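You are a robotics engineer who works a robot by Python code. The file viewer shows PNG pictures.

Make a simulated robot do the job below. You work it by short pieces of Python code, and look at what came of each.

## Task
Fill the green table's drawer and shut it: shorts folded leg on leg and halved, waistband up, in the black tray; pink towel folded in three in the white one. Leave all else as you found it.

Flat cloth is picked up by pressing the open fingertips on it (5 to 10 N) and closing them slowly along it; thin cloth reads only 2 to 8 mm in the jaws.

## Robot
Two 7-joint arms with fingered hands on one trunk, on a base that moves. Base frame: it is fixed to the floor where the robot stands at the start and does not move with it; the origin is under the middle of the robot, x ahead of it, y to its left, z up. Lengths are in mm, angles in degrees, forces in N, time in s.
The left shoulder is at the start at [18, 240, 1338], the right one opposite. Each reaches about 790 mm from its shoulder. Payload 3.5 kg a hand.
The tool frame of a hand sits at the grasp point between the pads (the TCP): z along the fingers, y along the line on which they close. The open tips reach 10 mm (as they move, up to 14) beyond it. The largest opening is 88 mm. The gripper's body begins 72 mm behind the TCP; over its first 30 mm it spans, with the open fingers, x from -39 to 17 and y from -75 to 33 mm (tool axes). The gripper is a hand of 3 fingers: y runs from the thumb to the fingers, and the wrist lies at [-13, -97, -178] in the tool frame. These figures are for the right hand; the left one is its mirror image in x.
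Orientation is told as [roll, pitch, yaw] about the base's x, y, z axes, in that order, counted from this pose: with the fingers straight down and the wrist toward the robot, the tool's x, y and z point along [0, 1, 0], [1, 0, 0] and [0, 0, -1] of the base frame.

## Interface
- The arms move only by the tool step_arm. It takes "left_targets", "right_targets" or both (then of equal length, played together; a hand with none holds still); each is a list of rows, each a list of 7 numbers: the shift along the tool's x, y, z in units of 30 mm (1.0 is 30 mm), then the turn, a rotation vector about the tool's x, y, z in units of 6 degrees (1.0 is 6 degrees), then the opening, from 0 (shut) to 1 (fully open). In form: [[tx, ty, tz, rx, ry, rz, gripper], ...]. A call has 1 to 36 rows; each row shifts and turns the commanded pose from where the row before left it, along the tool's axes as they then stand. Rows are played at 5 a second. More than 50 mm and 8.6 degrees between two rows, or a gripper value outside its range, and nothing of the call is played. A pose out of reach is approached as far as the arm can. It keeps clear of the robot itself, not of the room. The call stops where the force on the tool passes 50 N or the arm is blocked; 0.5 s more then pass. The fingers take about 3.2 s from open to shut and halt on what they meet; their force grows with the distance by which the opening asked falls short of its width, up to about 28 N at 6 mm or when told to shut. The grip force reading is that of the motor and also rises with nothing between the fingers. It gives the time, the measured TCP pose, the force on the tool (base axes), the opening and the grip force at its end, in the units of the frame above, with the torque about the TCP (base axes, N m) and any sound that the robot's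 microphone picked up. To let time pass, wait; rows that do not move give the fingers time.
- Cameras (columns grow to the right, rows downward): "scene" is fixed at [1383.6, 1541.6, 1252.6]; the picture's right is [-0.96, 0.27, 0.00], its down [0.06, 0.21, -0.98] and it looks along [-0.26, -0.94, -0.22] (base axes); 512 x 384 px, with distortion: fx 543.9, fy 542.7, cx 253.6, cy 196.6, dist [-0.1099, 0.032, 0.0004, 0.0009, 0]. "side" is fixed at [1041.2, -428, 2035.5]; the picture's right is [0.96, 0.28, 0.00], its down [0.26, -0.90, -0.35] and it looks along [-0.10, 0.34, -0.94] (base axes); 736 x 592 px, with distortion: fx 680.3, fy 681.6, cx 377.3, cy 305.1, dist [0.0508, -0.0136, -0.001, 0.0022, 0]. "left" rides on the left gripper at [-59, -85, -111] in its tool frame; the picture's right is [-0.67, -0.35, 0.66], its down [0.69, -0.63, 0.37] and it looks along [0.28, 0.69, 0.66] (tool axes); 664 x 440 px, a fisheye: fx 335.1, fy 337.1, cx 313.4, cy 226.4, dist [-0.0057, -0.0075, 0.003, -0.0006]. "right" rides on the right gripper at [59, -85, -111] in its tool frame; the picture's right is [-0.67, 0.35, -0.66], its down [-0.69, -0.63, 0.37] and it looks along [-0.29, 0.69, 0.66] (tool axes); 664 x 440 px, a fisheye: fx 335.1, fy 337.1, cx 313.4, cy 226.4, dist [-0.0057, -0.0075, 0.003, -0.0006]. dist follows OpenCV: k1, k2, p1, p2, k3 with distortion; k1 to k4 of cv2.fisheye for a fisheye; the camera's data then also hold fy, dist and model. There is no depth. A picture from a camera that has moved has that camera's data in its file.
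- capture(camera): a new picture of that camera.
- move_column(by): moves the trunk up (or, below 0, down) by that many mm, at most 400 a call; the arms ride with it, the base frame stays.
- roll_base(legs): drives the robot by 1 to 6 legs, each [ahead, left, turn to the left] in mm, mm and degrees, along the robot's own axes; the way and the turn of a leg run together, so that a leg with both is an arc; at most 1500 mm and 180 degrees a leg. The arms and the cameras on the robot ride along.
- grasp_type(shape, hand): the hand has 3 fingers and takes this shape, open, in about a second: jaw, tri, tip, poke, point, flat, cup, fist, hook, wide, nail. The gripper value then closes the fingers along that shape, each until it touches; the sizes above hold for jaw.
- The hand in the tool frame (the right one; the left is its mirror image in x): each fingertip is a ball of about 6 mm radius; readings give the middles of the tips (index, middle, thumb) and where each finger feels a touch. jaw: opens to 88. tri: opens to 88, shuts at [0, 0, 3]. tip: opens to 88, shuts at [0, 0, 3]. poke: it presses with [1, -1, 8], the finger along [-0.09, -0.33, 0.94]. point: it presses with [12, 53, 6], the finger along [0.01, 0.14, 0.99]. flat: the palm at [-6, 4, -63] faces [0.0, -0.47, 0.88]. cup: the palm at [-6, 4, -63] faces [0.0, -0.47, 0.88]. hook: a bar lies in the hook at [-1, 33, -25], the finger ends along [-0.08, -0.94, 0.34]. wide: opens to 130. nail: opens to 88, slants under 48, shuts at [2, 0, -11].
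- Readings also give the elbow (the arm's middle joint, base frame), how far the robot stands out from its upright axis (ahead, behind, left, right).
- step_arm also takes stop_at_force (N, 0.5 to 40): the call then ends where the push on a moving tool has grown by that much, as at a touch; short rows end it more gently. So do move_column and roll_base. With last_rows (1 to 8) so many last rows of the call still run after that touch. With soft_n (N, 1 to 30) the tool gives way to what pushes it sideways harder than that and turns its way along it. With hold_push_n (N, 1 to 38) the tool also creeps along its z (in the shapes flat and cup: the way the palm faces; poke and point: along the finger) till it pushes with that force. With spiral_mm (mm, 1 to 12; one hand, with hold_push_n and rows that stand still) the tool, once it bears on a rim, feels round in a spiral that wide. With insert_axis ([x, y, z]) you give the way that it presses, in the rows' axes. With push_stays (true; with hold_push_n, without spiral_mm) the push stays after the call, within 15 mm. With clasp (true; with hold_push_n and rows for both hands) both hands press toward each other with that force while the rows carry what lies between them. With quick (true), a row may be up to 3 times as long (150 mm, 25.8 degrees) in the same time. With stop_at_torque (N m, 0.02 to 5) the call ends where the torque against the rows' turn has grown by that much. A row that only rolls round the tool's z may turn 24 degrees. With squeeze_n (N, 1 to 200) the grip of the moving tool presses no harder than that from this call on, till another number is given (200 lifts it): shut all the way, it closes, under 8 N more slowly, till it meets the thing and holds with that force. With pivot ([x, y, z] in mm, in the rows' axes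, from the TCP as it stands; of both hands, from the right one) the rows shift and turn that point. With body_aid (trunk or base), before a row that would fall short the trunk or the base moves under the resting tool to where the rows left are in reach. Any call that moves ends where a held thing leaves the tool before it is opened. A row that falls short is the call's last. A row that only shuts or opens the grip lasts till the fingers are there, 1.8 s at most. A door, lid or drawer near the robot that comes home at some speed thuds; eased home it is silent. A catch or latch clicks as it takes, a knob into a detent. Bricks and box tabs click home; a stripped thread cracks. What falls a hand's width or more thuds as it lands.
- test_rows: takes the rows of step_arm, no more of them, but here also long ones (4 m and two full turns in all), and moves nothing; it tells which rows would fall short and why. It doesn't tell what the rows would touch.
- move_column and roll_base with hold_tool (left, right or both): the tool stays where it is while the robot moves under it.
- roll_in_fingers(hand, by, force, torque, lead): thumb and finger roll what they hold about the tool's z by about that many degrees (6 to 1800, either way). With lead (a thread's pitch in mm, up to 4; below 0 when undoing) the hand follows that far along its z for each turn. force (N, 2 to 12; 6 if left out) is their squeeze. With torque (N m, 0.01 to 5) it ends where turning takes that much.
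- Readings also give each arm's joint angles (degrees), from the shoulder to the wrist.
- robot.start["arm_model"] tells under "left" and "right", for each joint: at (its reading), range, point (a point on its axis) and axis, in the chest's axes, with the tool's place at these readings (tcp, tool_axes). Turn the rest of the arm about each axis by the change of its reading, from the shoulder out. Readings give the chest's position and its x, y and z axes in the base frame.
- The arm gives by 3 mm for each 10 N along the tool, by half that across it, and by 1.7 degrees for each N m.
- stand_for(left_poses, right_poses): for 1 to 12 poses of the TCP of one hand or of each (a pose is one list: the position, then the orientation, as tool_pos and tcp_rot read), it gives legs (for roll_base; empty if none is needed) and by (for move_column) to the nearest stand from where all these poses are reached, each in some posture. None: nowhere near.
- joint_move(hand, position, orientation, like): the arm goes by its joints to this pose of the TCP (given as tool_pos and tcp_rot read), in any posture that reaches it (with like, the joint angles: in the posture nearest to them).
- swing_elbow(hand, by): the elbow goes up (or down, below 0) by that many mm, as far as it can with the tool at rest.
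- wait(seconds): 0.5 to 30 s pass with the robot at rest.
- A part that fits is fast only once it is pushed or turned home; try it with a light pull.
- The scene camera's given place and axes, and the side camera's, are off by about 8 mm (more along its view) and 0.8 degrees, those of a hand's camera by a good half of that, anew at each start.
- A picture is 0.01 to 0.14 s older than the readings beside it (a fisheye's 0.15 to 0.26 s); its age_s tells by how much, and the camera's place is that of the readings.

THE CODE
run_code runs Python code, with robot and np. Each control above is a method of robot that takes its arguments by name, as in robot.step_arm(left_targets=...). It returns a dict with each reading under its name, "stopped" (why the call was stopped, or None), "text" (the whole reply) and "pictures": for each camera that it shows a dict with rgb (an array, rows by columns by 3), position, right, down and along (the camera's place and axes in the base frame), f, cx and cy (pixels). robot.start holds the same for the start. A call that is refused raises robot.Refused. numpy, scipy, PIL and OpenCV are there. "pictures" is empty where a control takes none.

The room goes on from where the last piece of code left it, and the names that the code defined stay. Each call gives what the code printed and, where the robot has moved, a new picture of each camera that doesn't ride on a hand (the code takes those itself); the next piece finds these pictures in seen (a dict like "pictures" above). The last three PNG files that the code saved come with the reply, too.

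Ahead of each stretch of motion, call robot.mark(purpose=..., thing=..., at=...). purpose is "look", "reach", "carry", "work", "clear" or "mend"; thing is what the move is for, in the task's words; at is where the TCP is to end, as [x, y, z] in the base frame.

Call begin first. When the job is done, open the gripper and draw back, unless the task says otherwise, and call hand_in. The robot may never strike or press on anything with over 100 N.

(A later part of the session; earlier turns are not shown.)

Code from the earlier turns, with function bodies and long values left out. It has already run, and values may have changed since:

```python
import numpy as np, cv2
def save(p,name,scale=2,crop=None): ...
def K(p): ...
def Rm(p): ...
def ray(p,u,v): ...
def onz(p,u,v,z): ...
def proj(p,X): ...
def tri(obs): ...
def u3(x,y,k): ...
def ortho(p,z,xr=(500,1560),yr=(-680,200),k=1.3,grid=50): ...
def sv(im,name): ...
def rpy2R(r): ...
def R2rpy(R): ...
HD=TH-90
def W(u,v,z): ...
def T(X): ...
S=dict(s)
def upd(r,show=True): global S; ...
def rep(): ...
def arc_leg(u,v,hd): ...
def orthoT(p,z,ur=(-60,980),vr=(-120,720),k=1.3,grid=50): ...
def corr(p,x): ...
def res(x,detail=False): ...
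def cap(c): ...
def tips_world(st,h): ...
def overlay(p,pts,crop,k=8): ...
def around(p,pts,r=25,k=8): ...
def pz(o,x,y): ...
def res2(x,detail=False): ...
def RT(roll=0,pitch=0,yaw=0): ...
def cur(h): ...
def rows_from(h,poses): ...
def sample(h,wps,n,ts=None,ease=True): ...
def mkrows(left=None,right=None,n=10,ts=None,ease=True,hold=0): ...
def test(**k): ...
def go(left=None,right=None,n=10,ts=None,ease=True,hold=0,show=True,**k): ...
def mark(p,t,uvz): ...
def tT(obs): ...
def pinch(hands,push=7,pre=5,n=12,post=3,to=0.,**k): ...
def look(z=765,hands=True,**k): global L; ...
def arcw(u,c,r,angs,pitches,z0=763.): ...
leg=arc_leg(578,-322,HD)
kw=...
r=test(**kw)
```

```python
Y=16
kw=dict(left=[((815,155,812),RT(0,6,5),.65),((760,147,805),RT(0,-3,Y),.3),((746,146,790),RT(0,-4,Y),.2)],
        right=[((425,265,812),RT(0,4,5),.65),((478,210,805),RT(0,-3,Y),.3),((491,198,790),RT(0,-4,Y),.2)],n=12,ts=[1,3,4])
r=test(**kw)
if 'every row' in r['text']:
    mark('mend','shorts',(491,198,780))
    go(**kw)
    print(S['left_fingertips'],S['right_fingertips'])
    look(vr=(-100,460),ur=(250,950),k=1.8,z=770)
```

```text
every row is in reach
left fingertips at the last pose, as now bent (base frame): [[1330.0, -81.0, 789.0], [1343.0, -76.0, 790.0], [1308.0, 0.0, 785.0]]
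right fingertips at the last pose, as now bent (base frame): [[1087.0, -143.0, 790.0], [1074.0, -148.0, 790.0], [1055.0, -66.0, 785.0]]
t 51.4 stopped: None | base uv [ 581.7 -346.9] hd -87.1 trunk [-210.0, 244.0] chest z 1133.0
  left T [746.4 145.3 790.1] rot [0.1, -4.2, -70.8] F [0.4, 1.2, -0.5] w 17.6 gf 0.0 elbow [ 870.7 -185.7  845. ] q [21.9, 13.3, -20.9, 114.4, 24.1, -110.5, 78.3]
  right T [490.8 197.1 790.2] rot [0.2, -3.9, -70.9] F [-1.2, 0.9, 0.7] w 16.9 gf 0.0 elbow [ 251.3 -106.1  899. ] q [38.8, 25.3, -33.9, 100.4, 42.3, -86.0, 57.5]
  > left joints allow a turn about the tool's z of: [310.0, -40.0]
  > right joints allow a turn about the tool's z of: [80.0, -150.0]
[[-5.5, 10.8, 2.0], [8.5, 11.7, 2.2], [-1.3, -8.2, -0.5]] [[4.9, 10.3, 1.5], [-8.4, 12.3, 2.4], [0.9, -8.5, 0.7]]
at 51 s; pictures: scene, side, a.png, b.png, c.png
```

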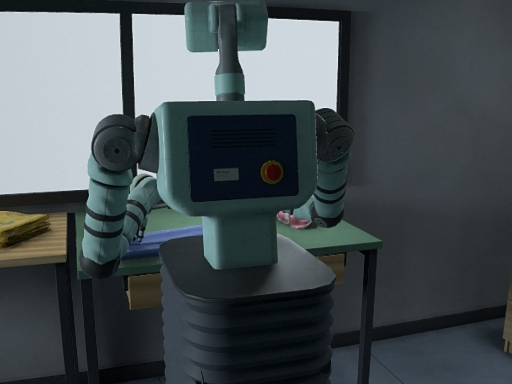

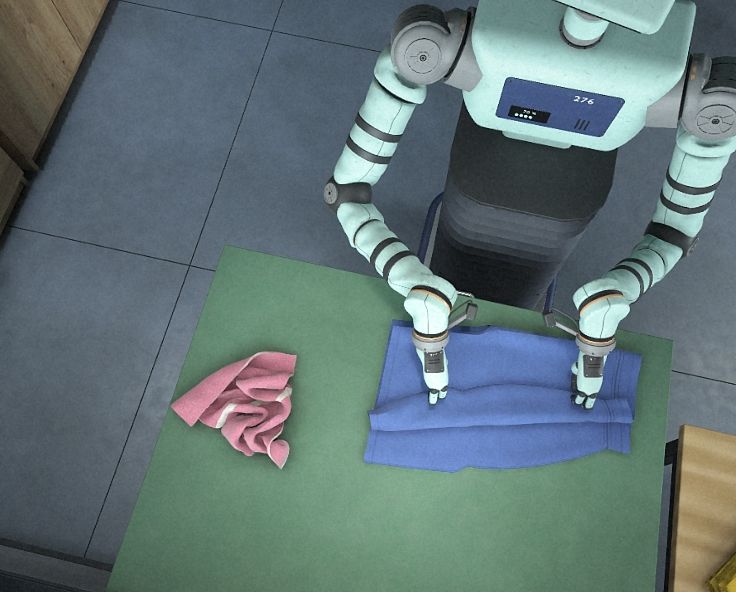

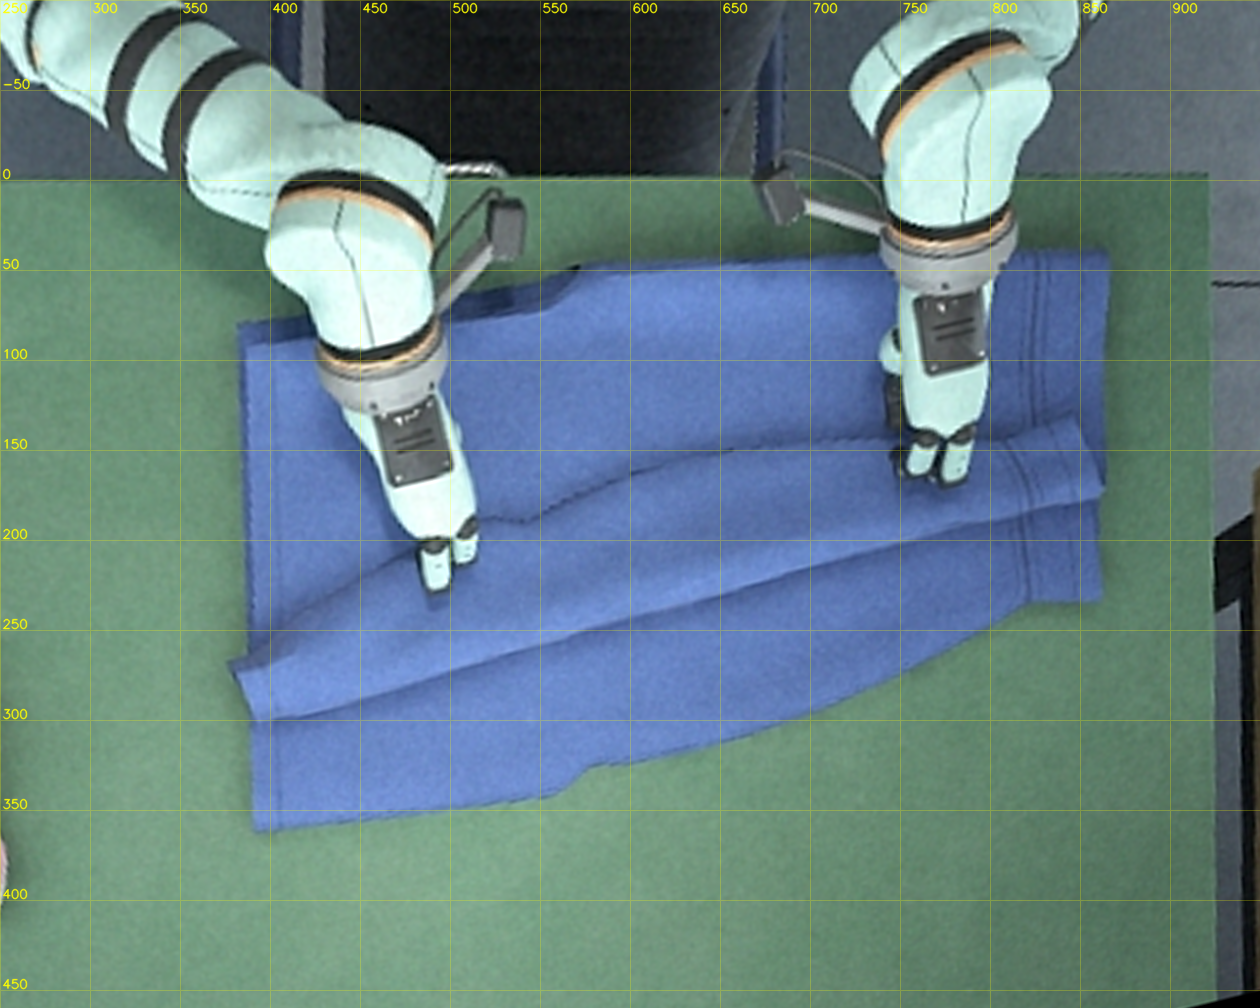

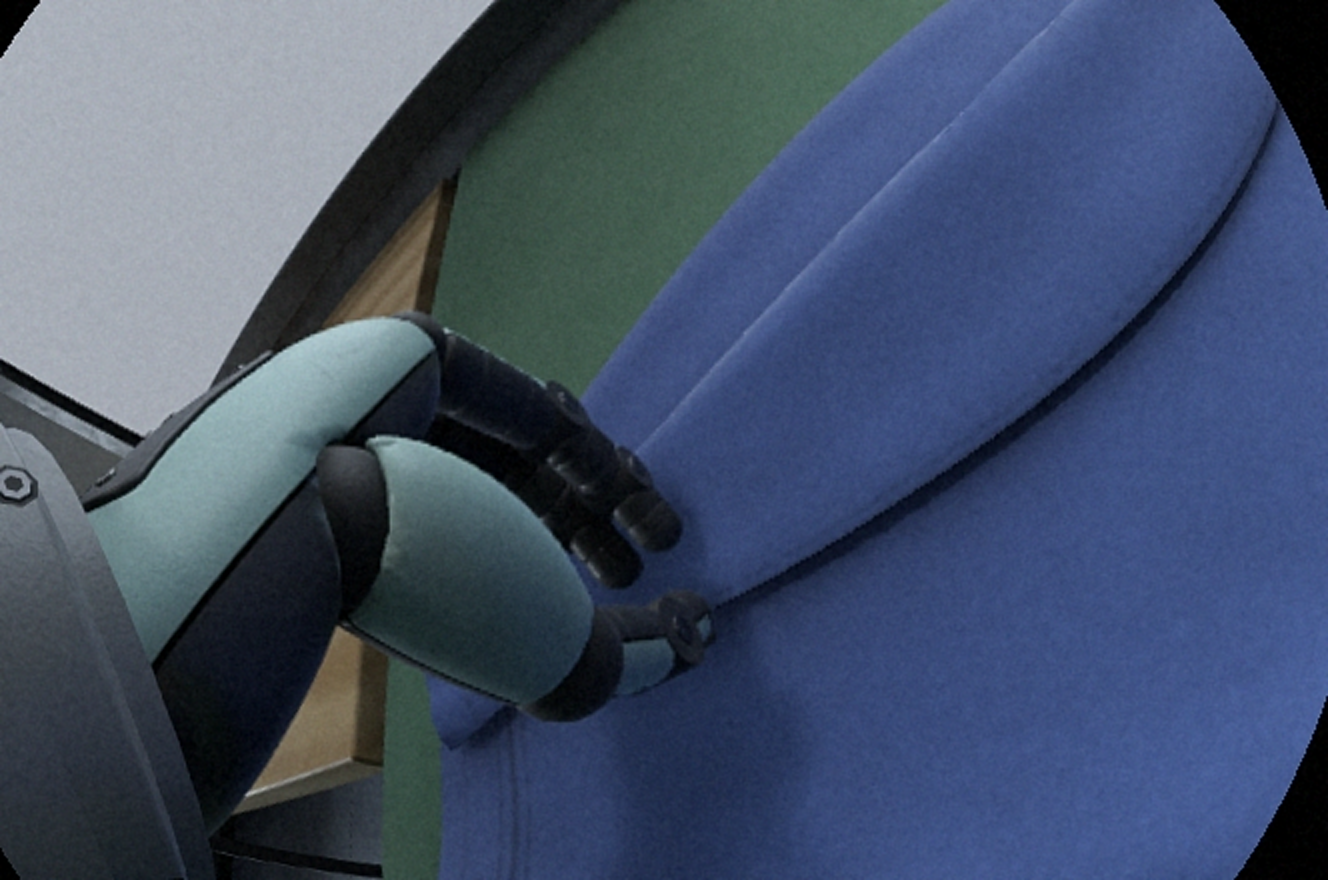

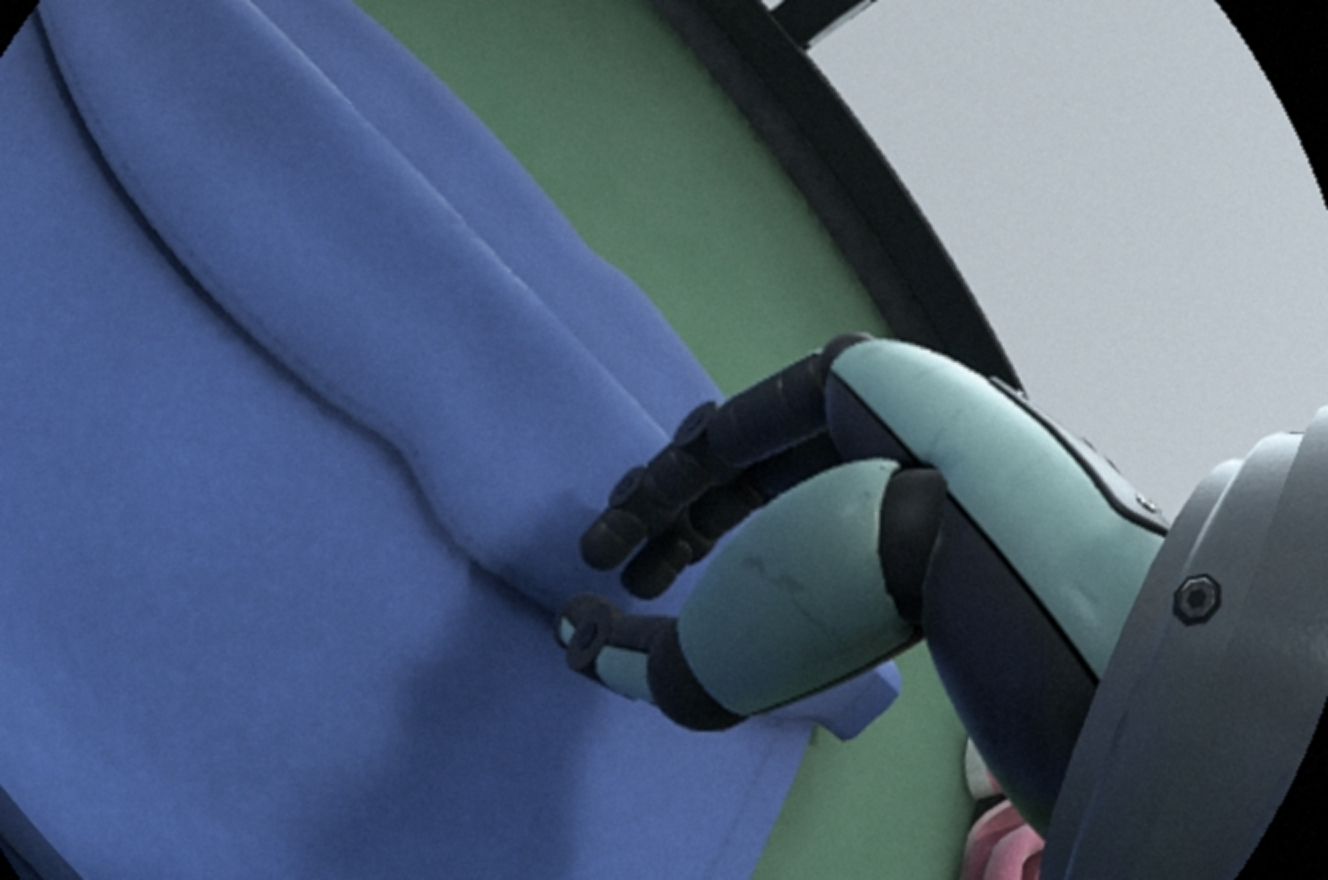

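```python
mark('mend','shorts',(502,235,778))
r=upd(robot.step_arm(left_targets=[[0,0,0,0,0,0,.2]]*8,right_targets=[[0,0,0,0,0,0,.2]]*8,hold_push_n=3))
print([l for l in r['text'].split('\n') if 'mean' in l or 'touch' in l])
nn=np.array([np.sin(np.radians(Y)),np.cos(np.radians(Y)),0])
pl,pr=T(S['left_tool_pos']),T(S['right_tool_pos'])
r=go(left=[(pl+38*nn,RT(0,-1.5,Y),1.)],right=[(pr+38*nn,RT(0,-1.5,Y),1.)],n=14,ease=False,hold_push_n=3)
print(S['left_fingertips'],S['right_fingertips'])
look(vr=(-100,460),ur=(250,950),k=1.8,z=770)
```

```text
t 53.3 stopped: None | base uv [ 581.7 -346.9] hd -87.1 trunk [-210.0, 244.0] chest z 1133.0
  left T [746.6 146.  780.1] rot [0.1, -4.1, -70.8] F [0.5, -0.5, -0.6] w 15.2 gf 0.0 elbow [ 874.8 -187.5  845. ] q [21.5, 14.0, -21.7, 113.1, 23.0, -108.1, 78.4]
  right T [490.2 197.8 785.6] rot [0.1, -3.9, -70.9] F [-1.7, 1.1, 0.3] w 15.8 gf 0.1 elbow [ 251.4 -107.1  898. ] q [38.6, 25.2, -34.1, 99.7, 41.7, -85.0, 57.1]
  > left joints allow a turn about the tool's z of: [310.0, -40.0]
  > right joints allow a turn about the tool's z of: [80.0, -150.0]
['left_mean force: [0.5, -0.09, -0.61]', 'right_mean force: [-1.67, 1.25, 0.75]']
t 56.6 stopped: None | base uv [ 581.7 -346.9] hd -87.1 trunk [-210.0, 244.0] chest z 1133.0
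  left T [756.6 183.4 770.8] rot [0.0, -1.6, -70.9] F [1.1, 0.9, -0.5] w 80.7 gf 0.1 elbow [ 875.2 -157.4  856. ] q [27.1, 14.8, -18.5, 103.7, 26.5, -104.2, 75.3]
  right T [501.1 234.8 776. ] rot [-0.4, -1.9, -70.8] F [-2.5, 1.2, 0.2] w 86.9 gf 0.0 elbow [275.7 -78.7 912.1] q [45.0, 22.0, -34.7, 87.4, 42.6, -81.1, 53.2]
  > left joints allow a turn about the tool's z of: [300.0, -50.0]
  > right joints allow a turn about the tool's z of: [110.0, -100.0]
[[-5.2, 49.1, 2.4], [9.5, 50.2, 2.5], [-1.0, -55.1, -0.8]] [[5.1, 50.0, 1.8], [-8.8, 52.8, 2.9], [-0.4, -49.5, 0.8]]
at 60 s; pictures: scene, side, a.png, b.png, c.png
```

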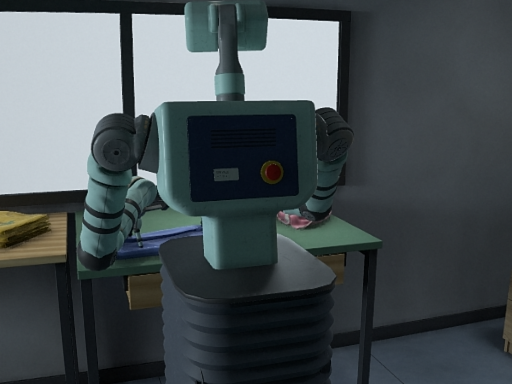

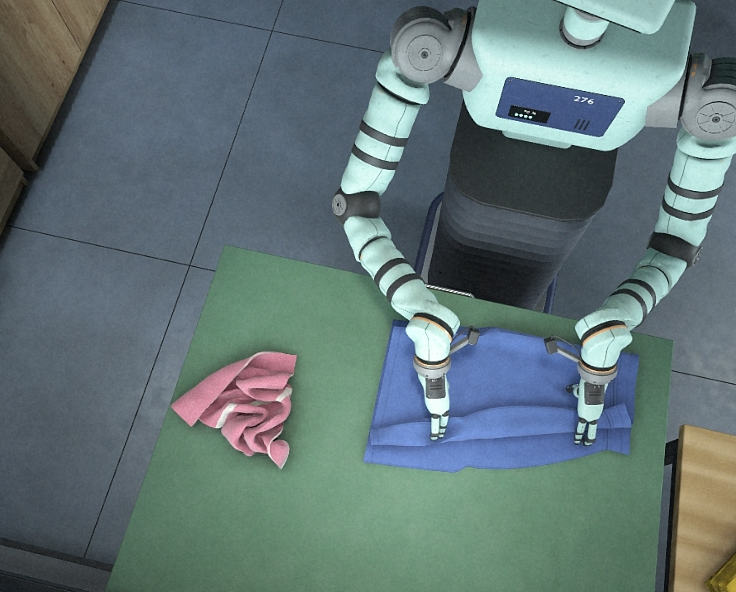

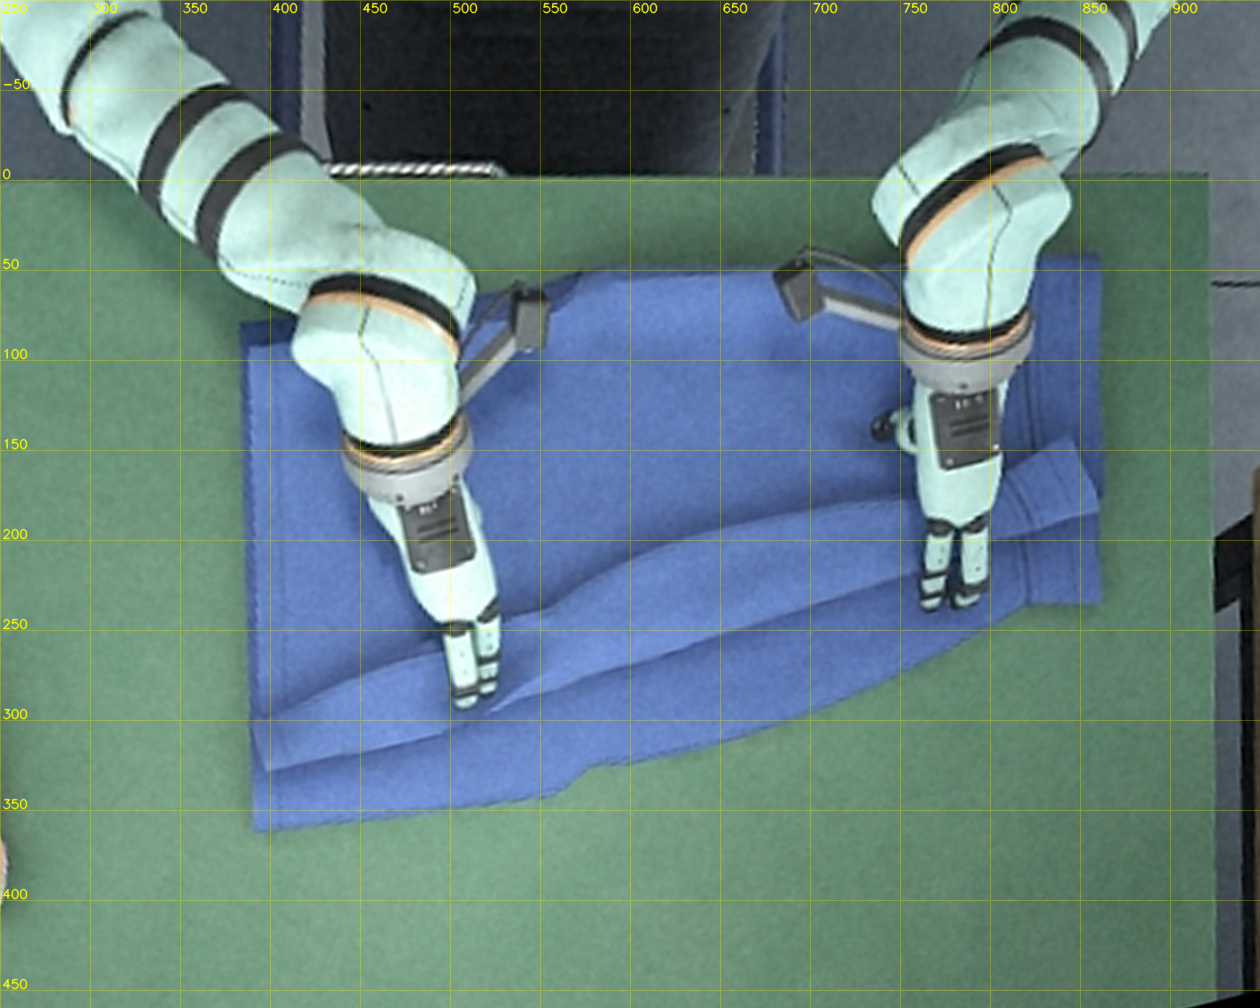

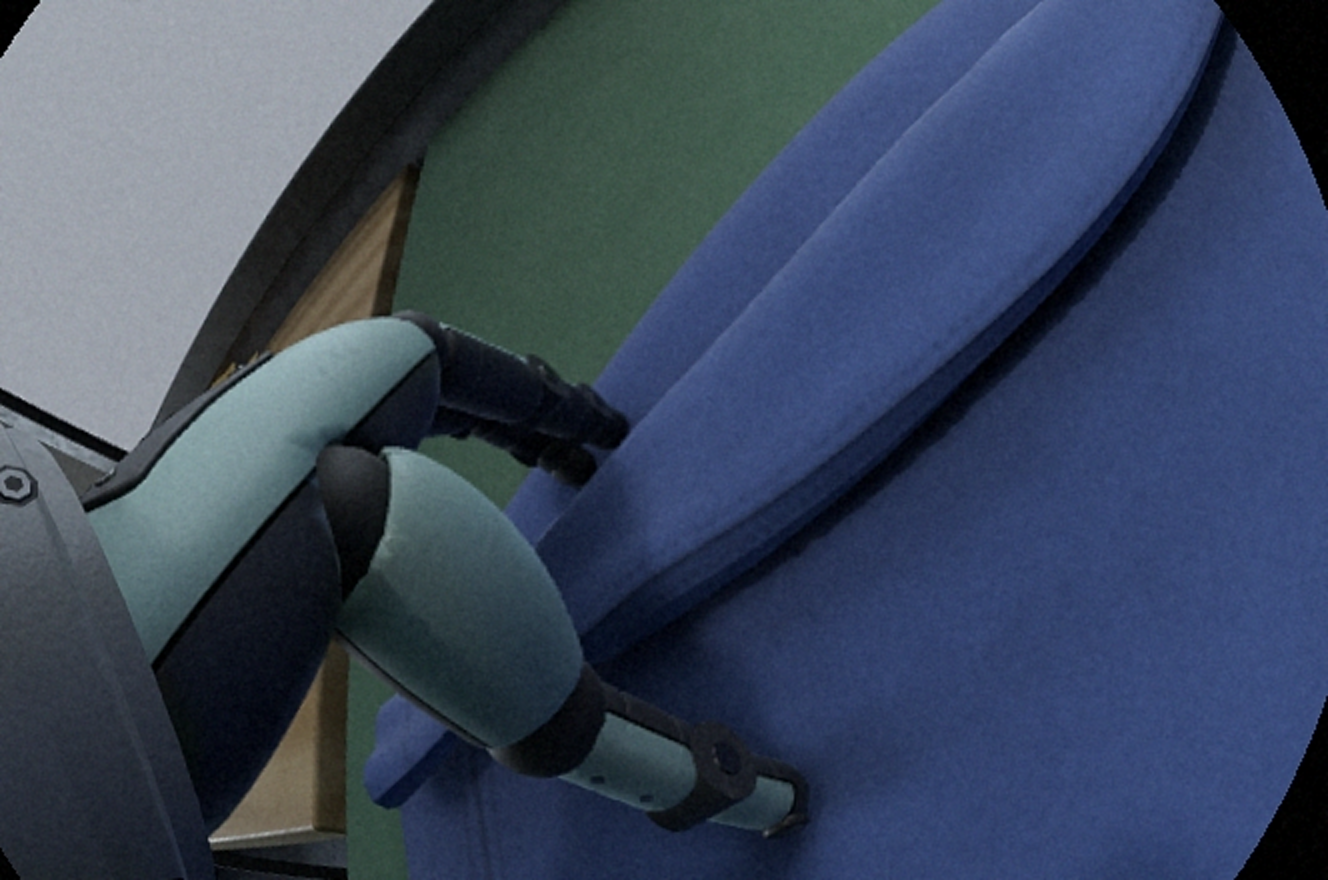

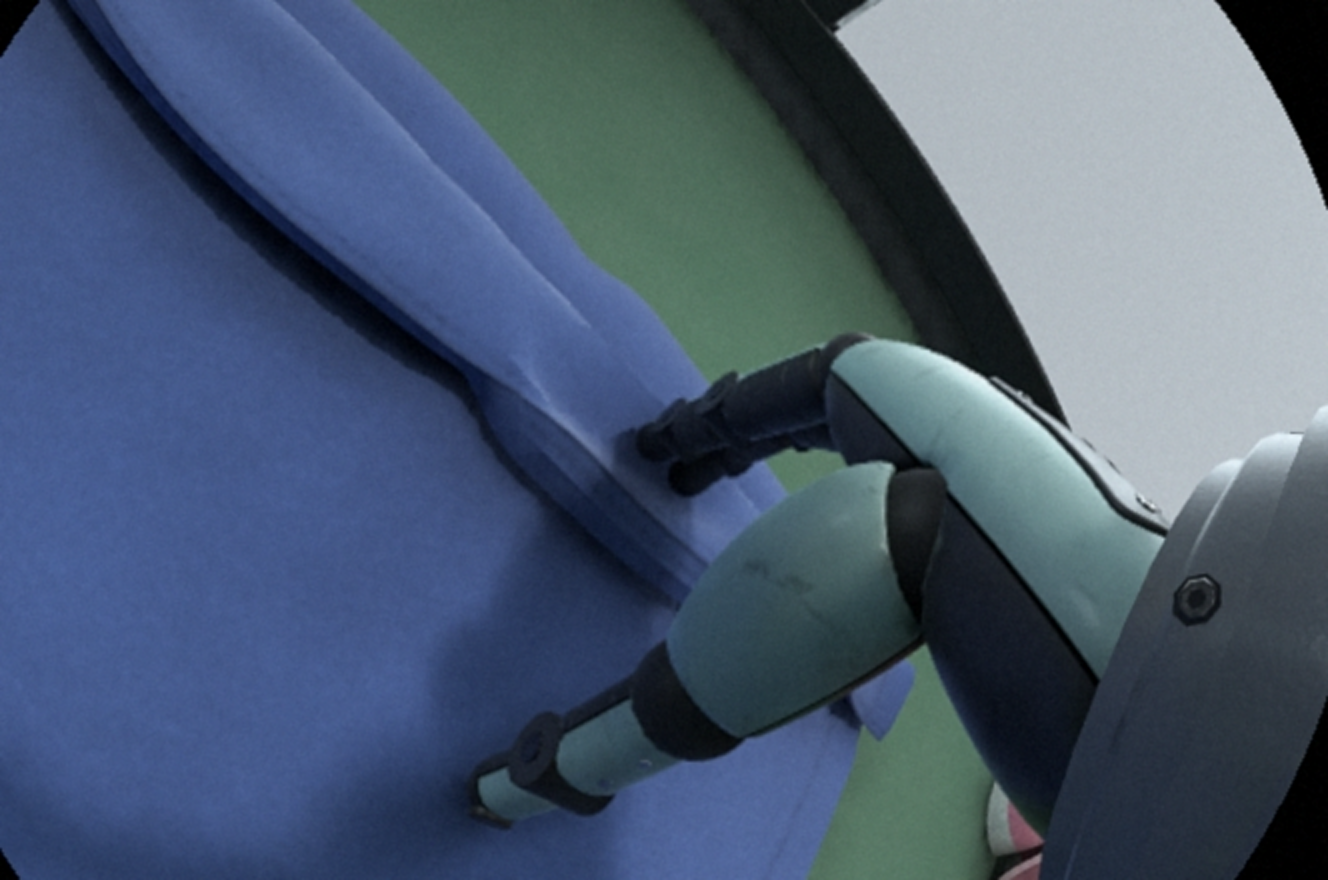

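```python
def tcp_for(tipT,R,tip): return T(W(*tipT)-R@np.array(tip,float))
thumb=[0,-50,1]
tl=T(tips_world(S,'left')[2]); tr=T(tips_world(S,'right')[2]); print(tl,tr,[T(x) for x in tips_world(S,'right')[:2]])
def plw(t0,ds,ps,z): return [(tcp_for([*(t0+d*nn)[:2],zz],RT(0,p,Y),thumb),RT(0,p,Y),1.) for d,p,zz in zip(ds,ps,z)]
kw=dict(left=plw(tl,[20,50,90,128],[-14,-24,-27,-28],[774,774,774,775]),right=plw(tr,[25,62,108,150],[-14,-24,-27,-28],[774,774,774,775]),n=18,ts=[1,2,3,4])
r=test(**kw)
if 'every row' in r['text']:
    mark('mend','shorts',kw['right'][-1][0])
    go(**kw)
    look(vr=(-100,460),ur=(250,950),k=1.8,z=770)
```

```text
[740.6 130.7 770.1] [487.1 187.4 773.6] [array([519.8, 281.5, 775.8]), array([507.2, 288.1, 774.9])]
every row is in reach
left fingertips at the last pose, as now bent (base frame): [[1381.0, -231.0, 820.0], [1395.0, -228.0, 819.0], [1354.0, -149.0, 776.0]]
right fingertips at the last pose, as now bent (base frame): [[1148.0, -319.0, 821.0], [1135.0, -325.0, 820.0], [1115.0, -237.0, 775.0]]
t 66.1 stopped: None | base uv [ 581.7 -346.9] hd -87.1 trunk [-210.0, 244.0] chest z 1132.1
  left T [788.1 296.2 798.5] rot [-0.2, -27.7, -70.7] F [0.1, 0.7, -0.6] w 81.4 gf 0.1 elbow [ 910.7 -112.3  890. ] q [36.2, 24.5, -28.5, 88.6, -0.2, -72.8, 83.2]
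  right T [540.8 373.5 798.9] rot [0.2, -27.8, -70.6] F [-2.6, 2.1, -0.4] w 81.6 gf 0.1 elbow [335.4 -33.3 947. ] q [57.5, 13.6, -36.2, 54.4, 11.5, -33.2, 48.5]
  > left joints allow a turn about the tool's z of: [70.0, -110.0]
  > right joints allow a turn about the tool's z of: [60.0, -20.0]
at 69 s; pictures: scene, side, a.png, b.png, c.png
```

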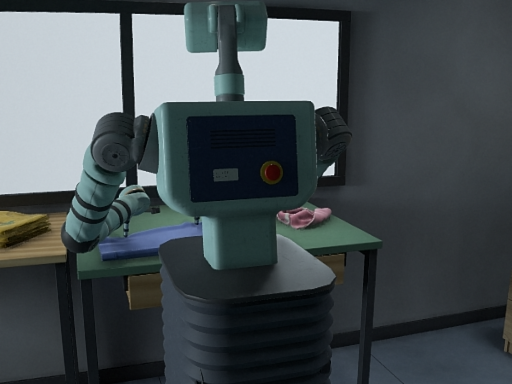

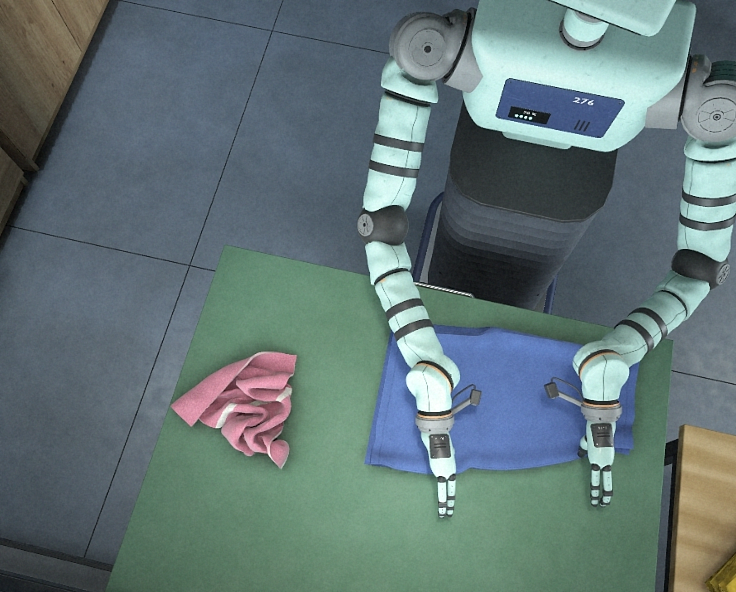

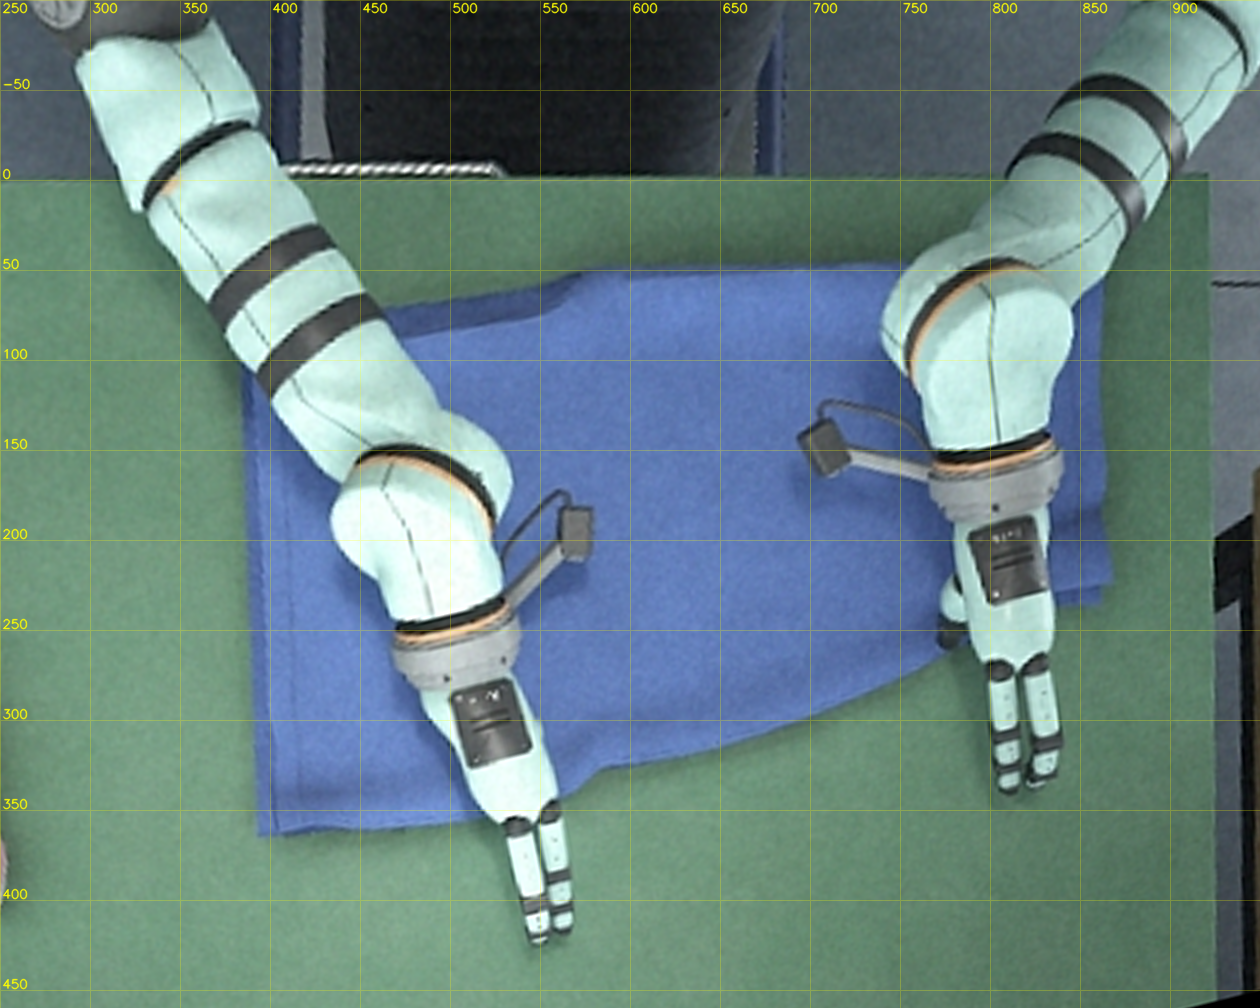

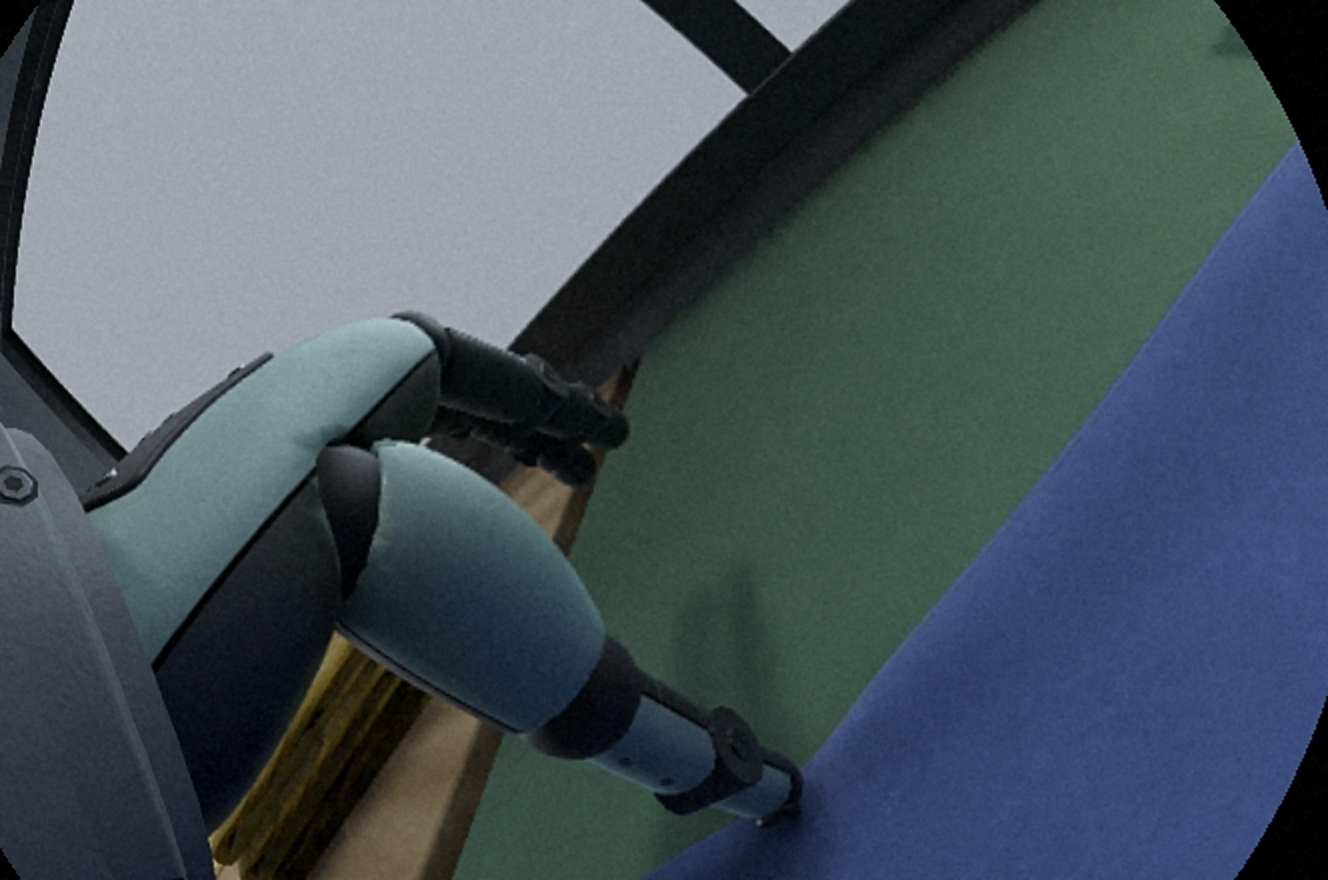

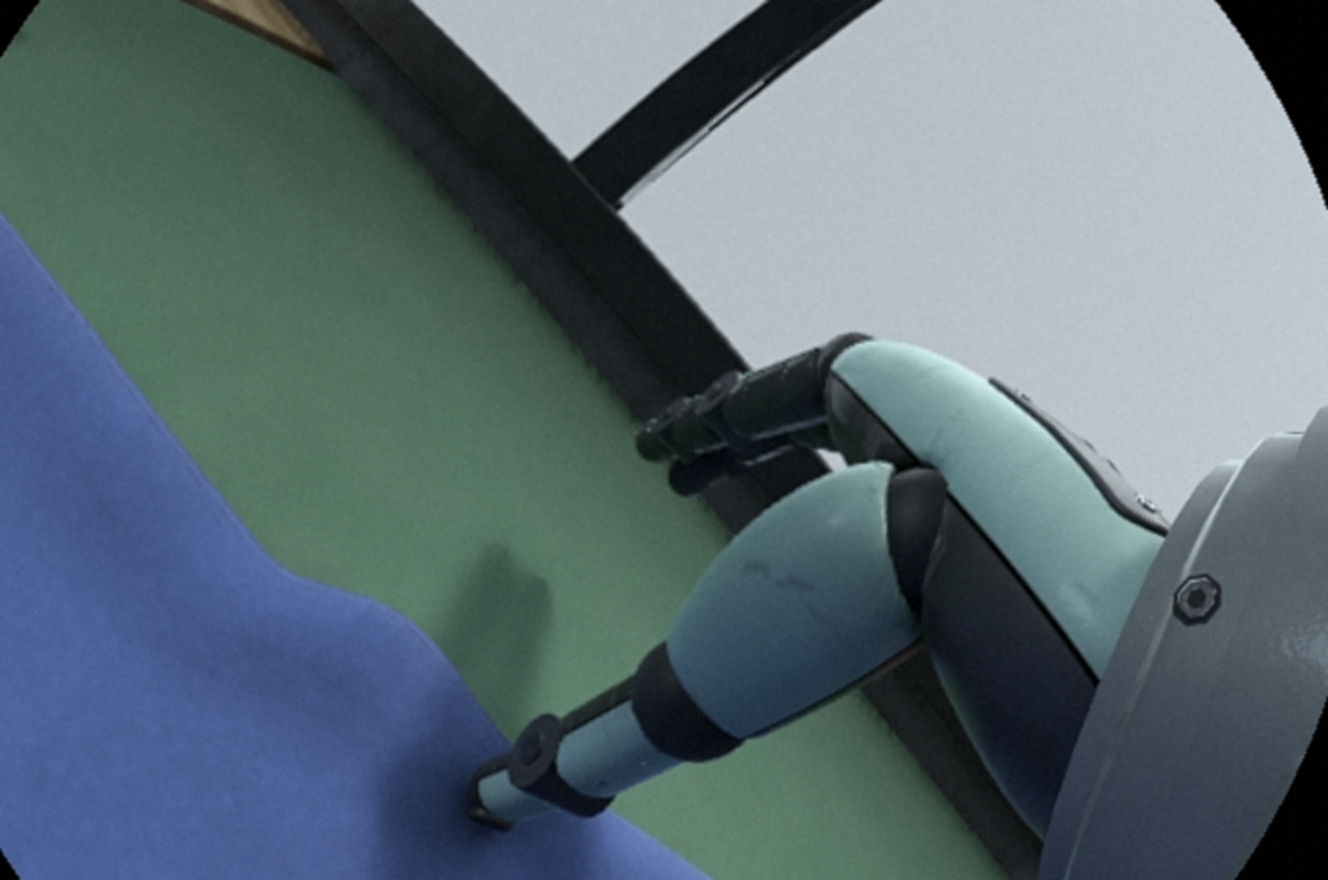

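```python
mark('reach','shorts',(838,198,800))
upd(robot.roll_base(legs=[arc_leg(572,-272,HD)],hold_tool='both'))
kw=dict(left=[((795,285,830),RT(0,-22,5),.9),((830,225,835),RT(0,-10,-50),.7),((838,200,803),RT(0,-7,-90),.64)],
        right=[((560,350,835),RT(0,-20,22),.9),((715,140,850),RT(0,-2,58),.7),((838,80,803),RT(0,7,90),.64)],n=22,ts=[.7,2.6,4])
r=test(**kw)
```

```text
t 72.2 stopped: None | base uv [ 570.6 -269.8] hd -87.2 trunk [-211.0, 244.0] chest z 1133.1
  left T [787.8 294.8 798.8] rot [-0.2, -27.7, -70.9] F [0.5, 1.4, -2.2] w 81.4 gf 0.2 elbow [926.  -99.5 868. ] q [24.0, 26.9, -28.0, 105.9, -0.7, -79.2, 83.5]
  right T [540.5 373.3 799.9] rot [0.2, -27.8, -70.9] F [-4.4, 1.6, 0.0] w 81.6 gf 0.0 elbow [299.   -9.3 899. ] q [43.9, 15.4, -35.0, 79.2, 7.6, -48.6, 54.5]
every row is in reach
left fingertips at the last pose, as now bent (base frame): [[1367.0, -88.0, 807.0], [1367.0, -102.0, 806.0], [1465.0, -87.0, 796.0]]
right fingertips at the last pose, as now bent (base frame): [[1457.0, 38.0, 794.0], [1459.0, 24.0, 793.0], [1359.0, 28.0, 808.0]]
at 73 s; pictures: scene, side
```

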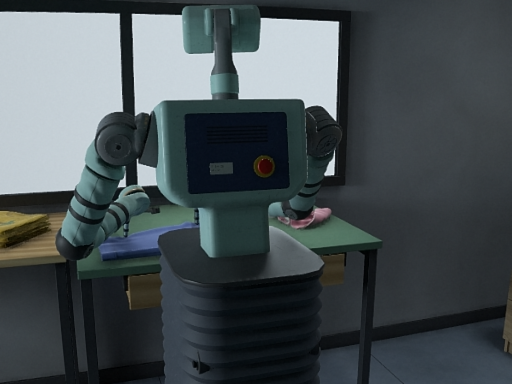

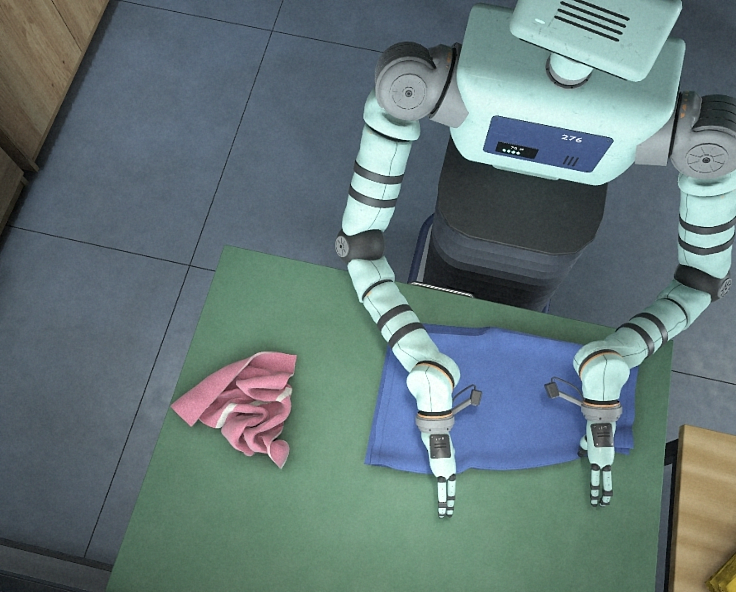

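```python
go(**kw)
look(vr=(-100,460),ur=(300,1000),k=1.8,z=768)
print([T(x) for x in tips_world(S,'left')],[T(x) for x in tips_world(S,'right')])
```

```text
t 80.6 stopped: None | base uv [ 570.7 -269.9] hd -87.2 trunk [-211.0, 244.0] chest z 1133.3
  left T [838.9 200.5 802.6] rot [0.0, -7.0, -176.7] F [0.8, 0.1, 0.7] w 57.6 gf 0.1 elbow [1054.7  -54.2 1025. ] q [41.2, 64.4, -41.1, 87.9, 135.1, -77.1, -55.1]
  right T [838.6  80.5 802.2] rot [0.2, 7.1, 3.0] F [-0.8, 0.1, -0.7] w 56.3 gf 0.1 elbow [ 480.2   45.9 1023. ] q [80.6, -9.6, -73.2, 62.5, 84.9, -66.5, 14.0]
  > left joints allow a turn about the tool's z of: [180.0, -50.0]
  > right joints allow a turn about the tool's z of: [50.0, -20.0]
[array([805.1, 195.8, 804.5]), array([805. , 210.5, 803.7]), array([873. , 201. , 795.1])] [array([872.7,  75.7, 795. ]), array([873. ,  89.6, 795.4]), array([803.6,  79.7, 804.2])]
at 81 s; pictures: scene, side, a.png, b.png, c.png
```

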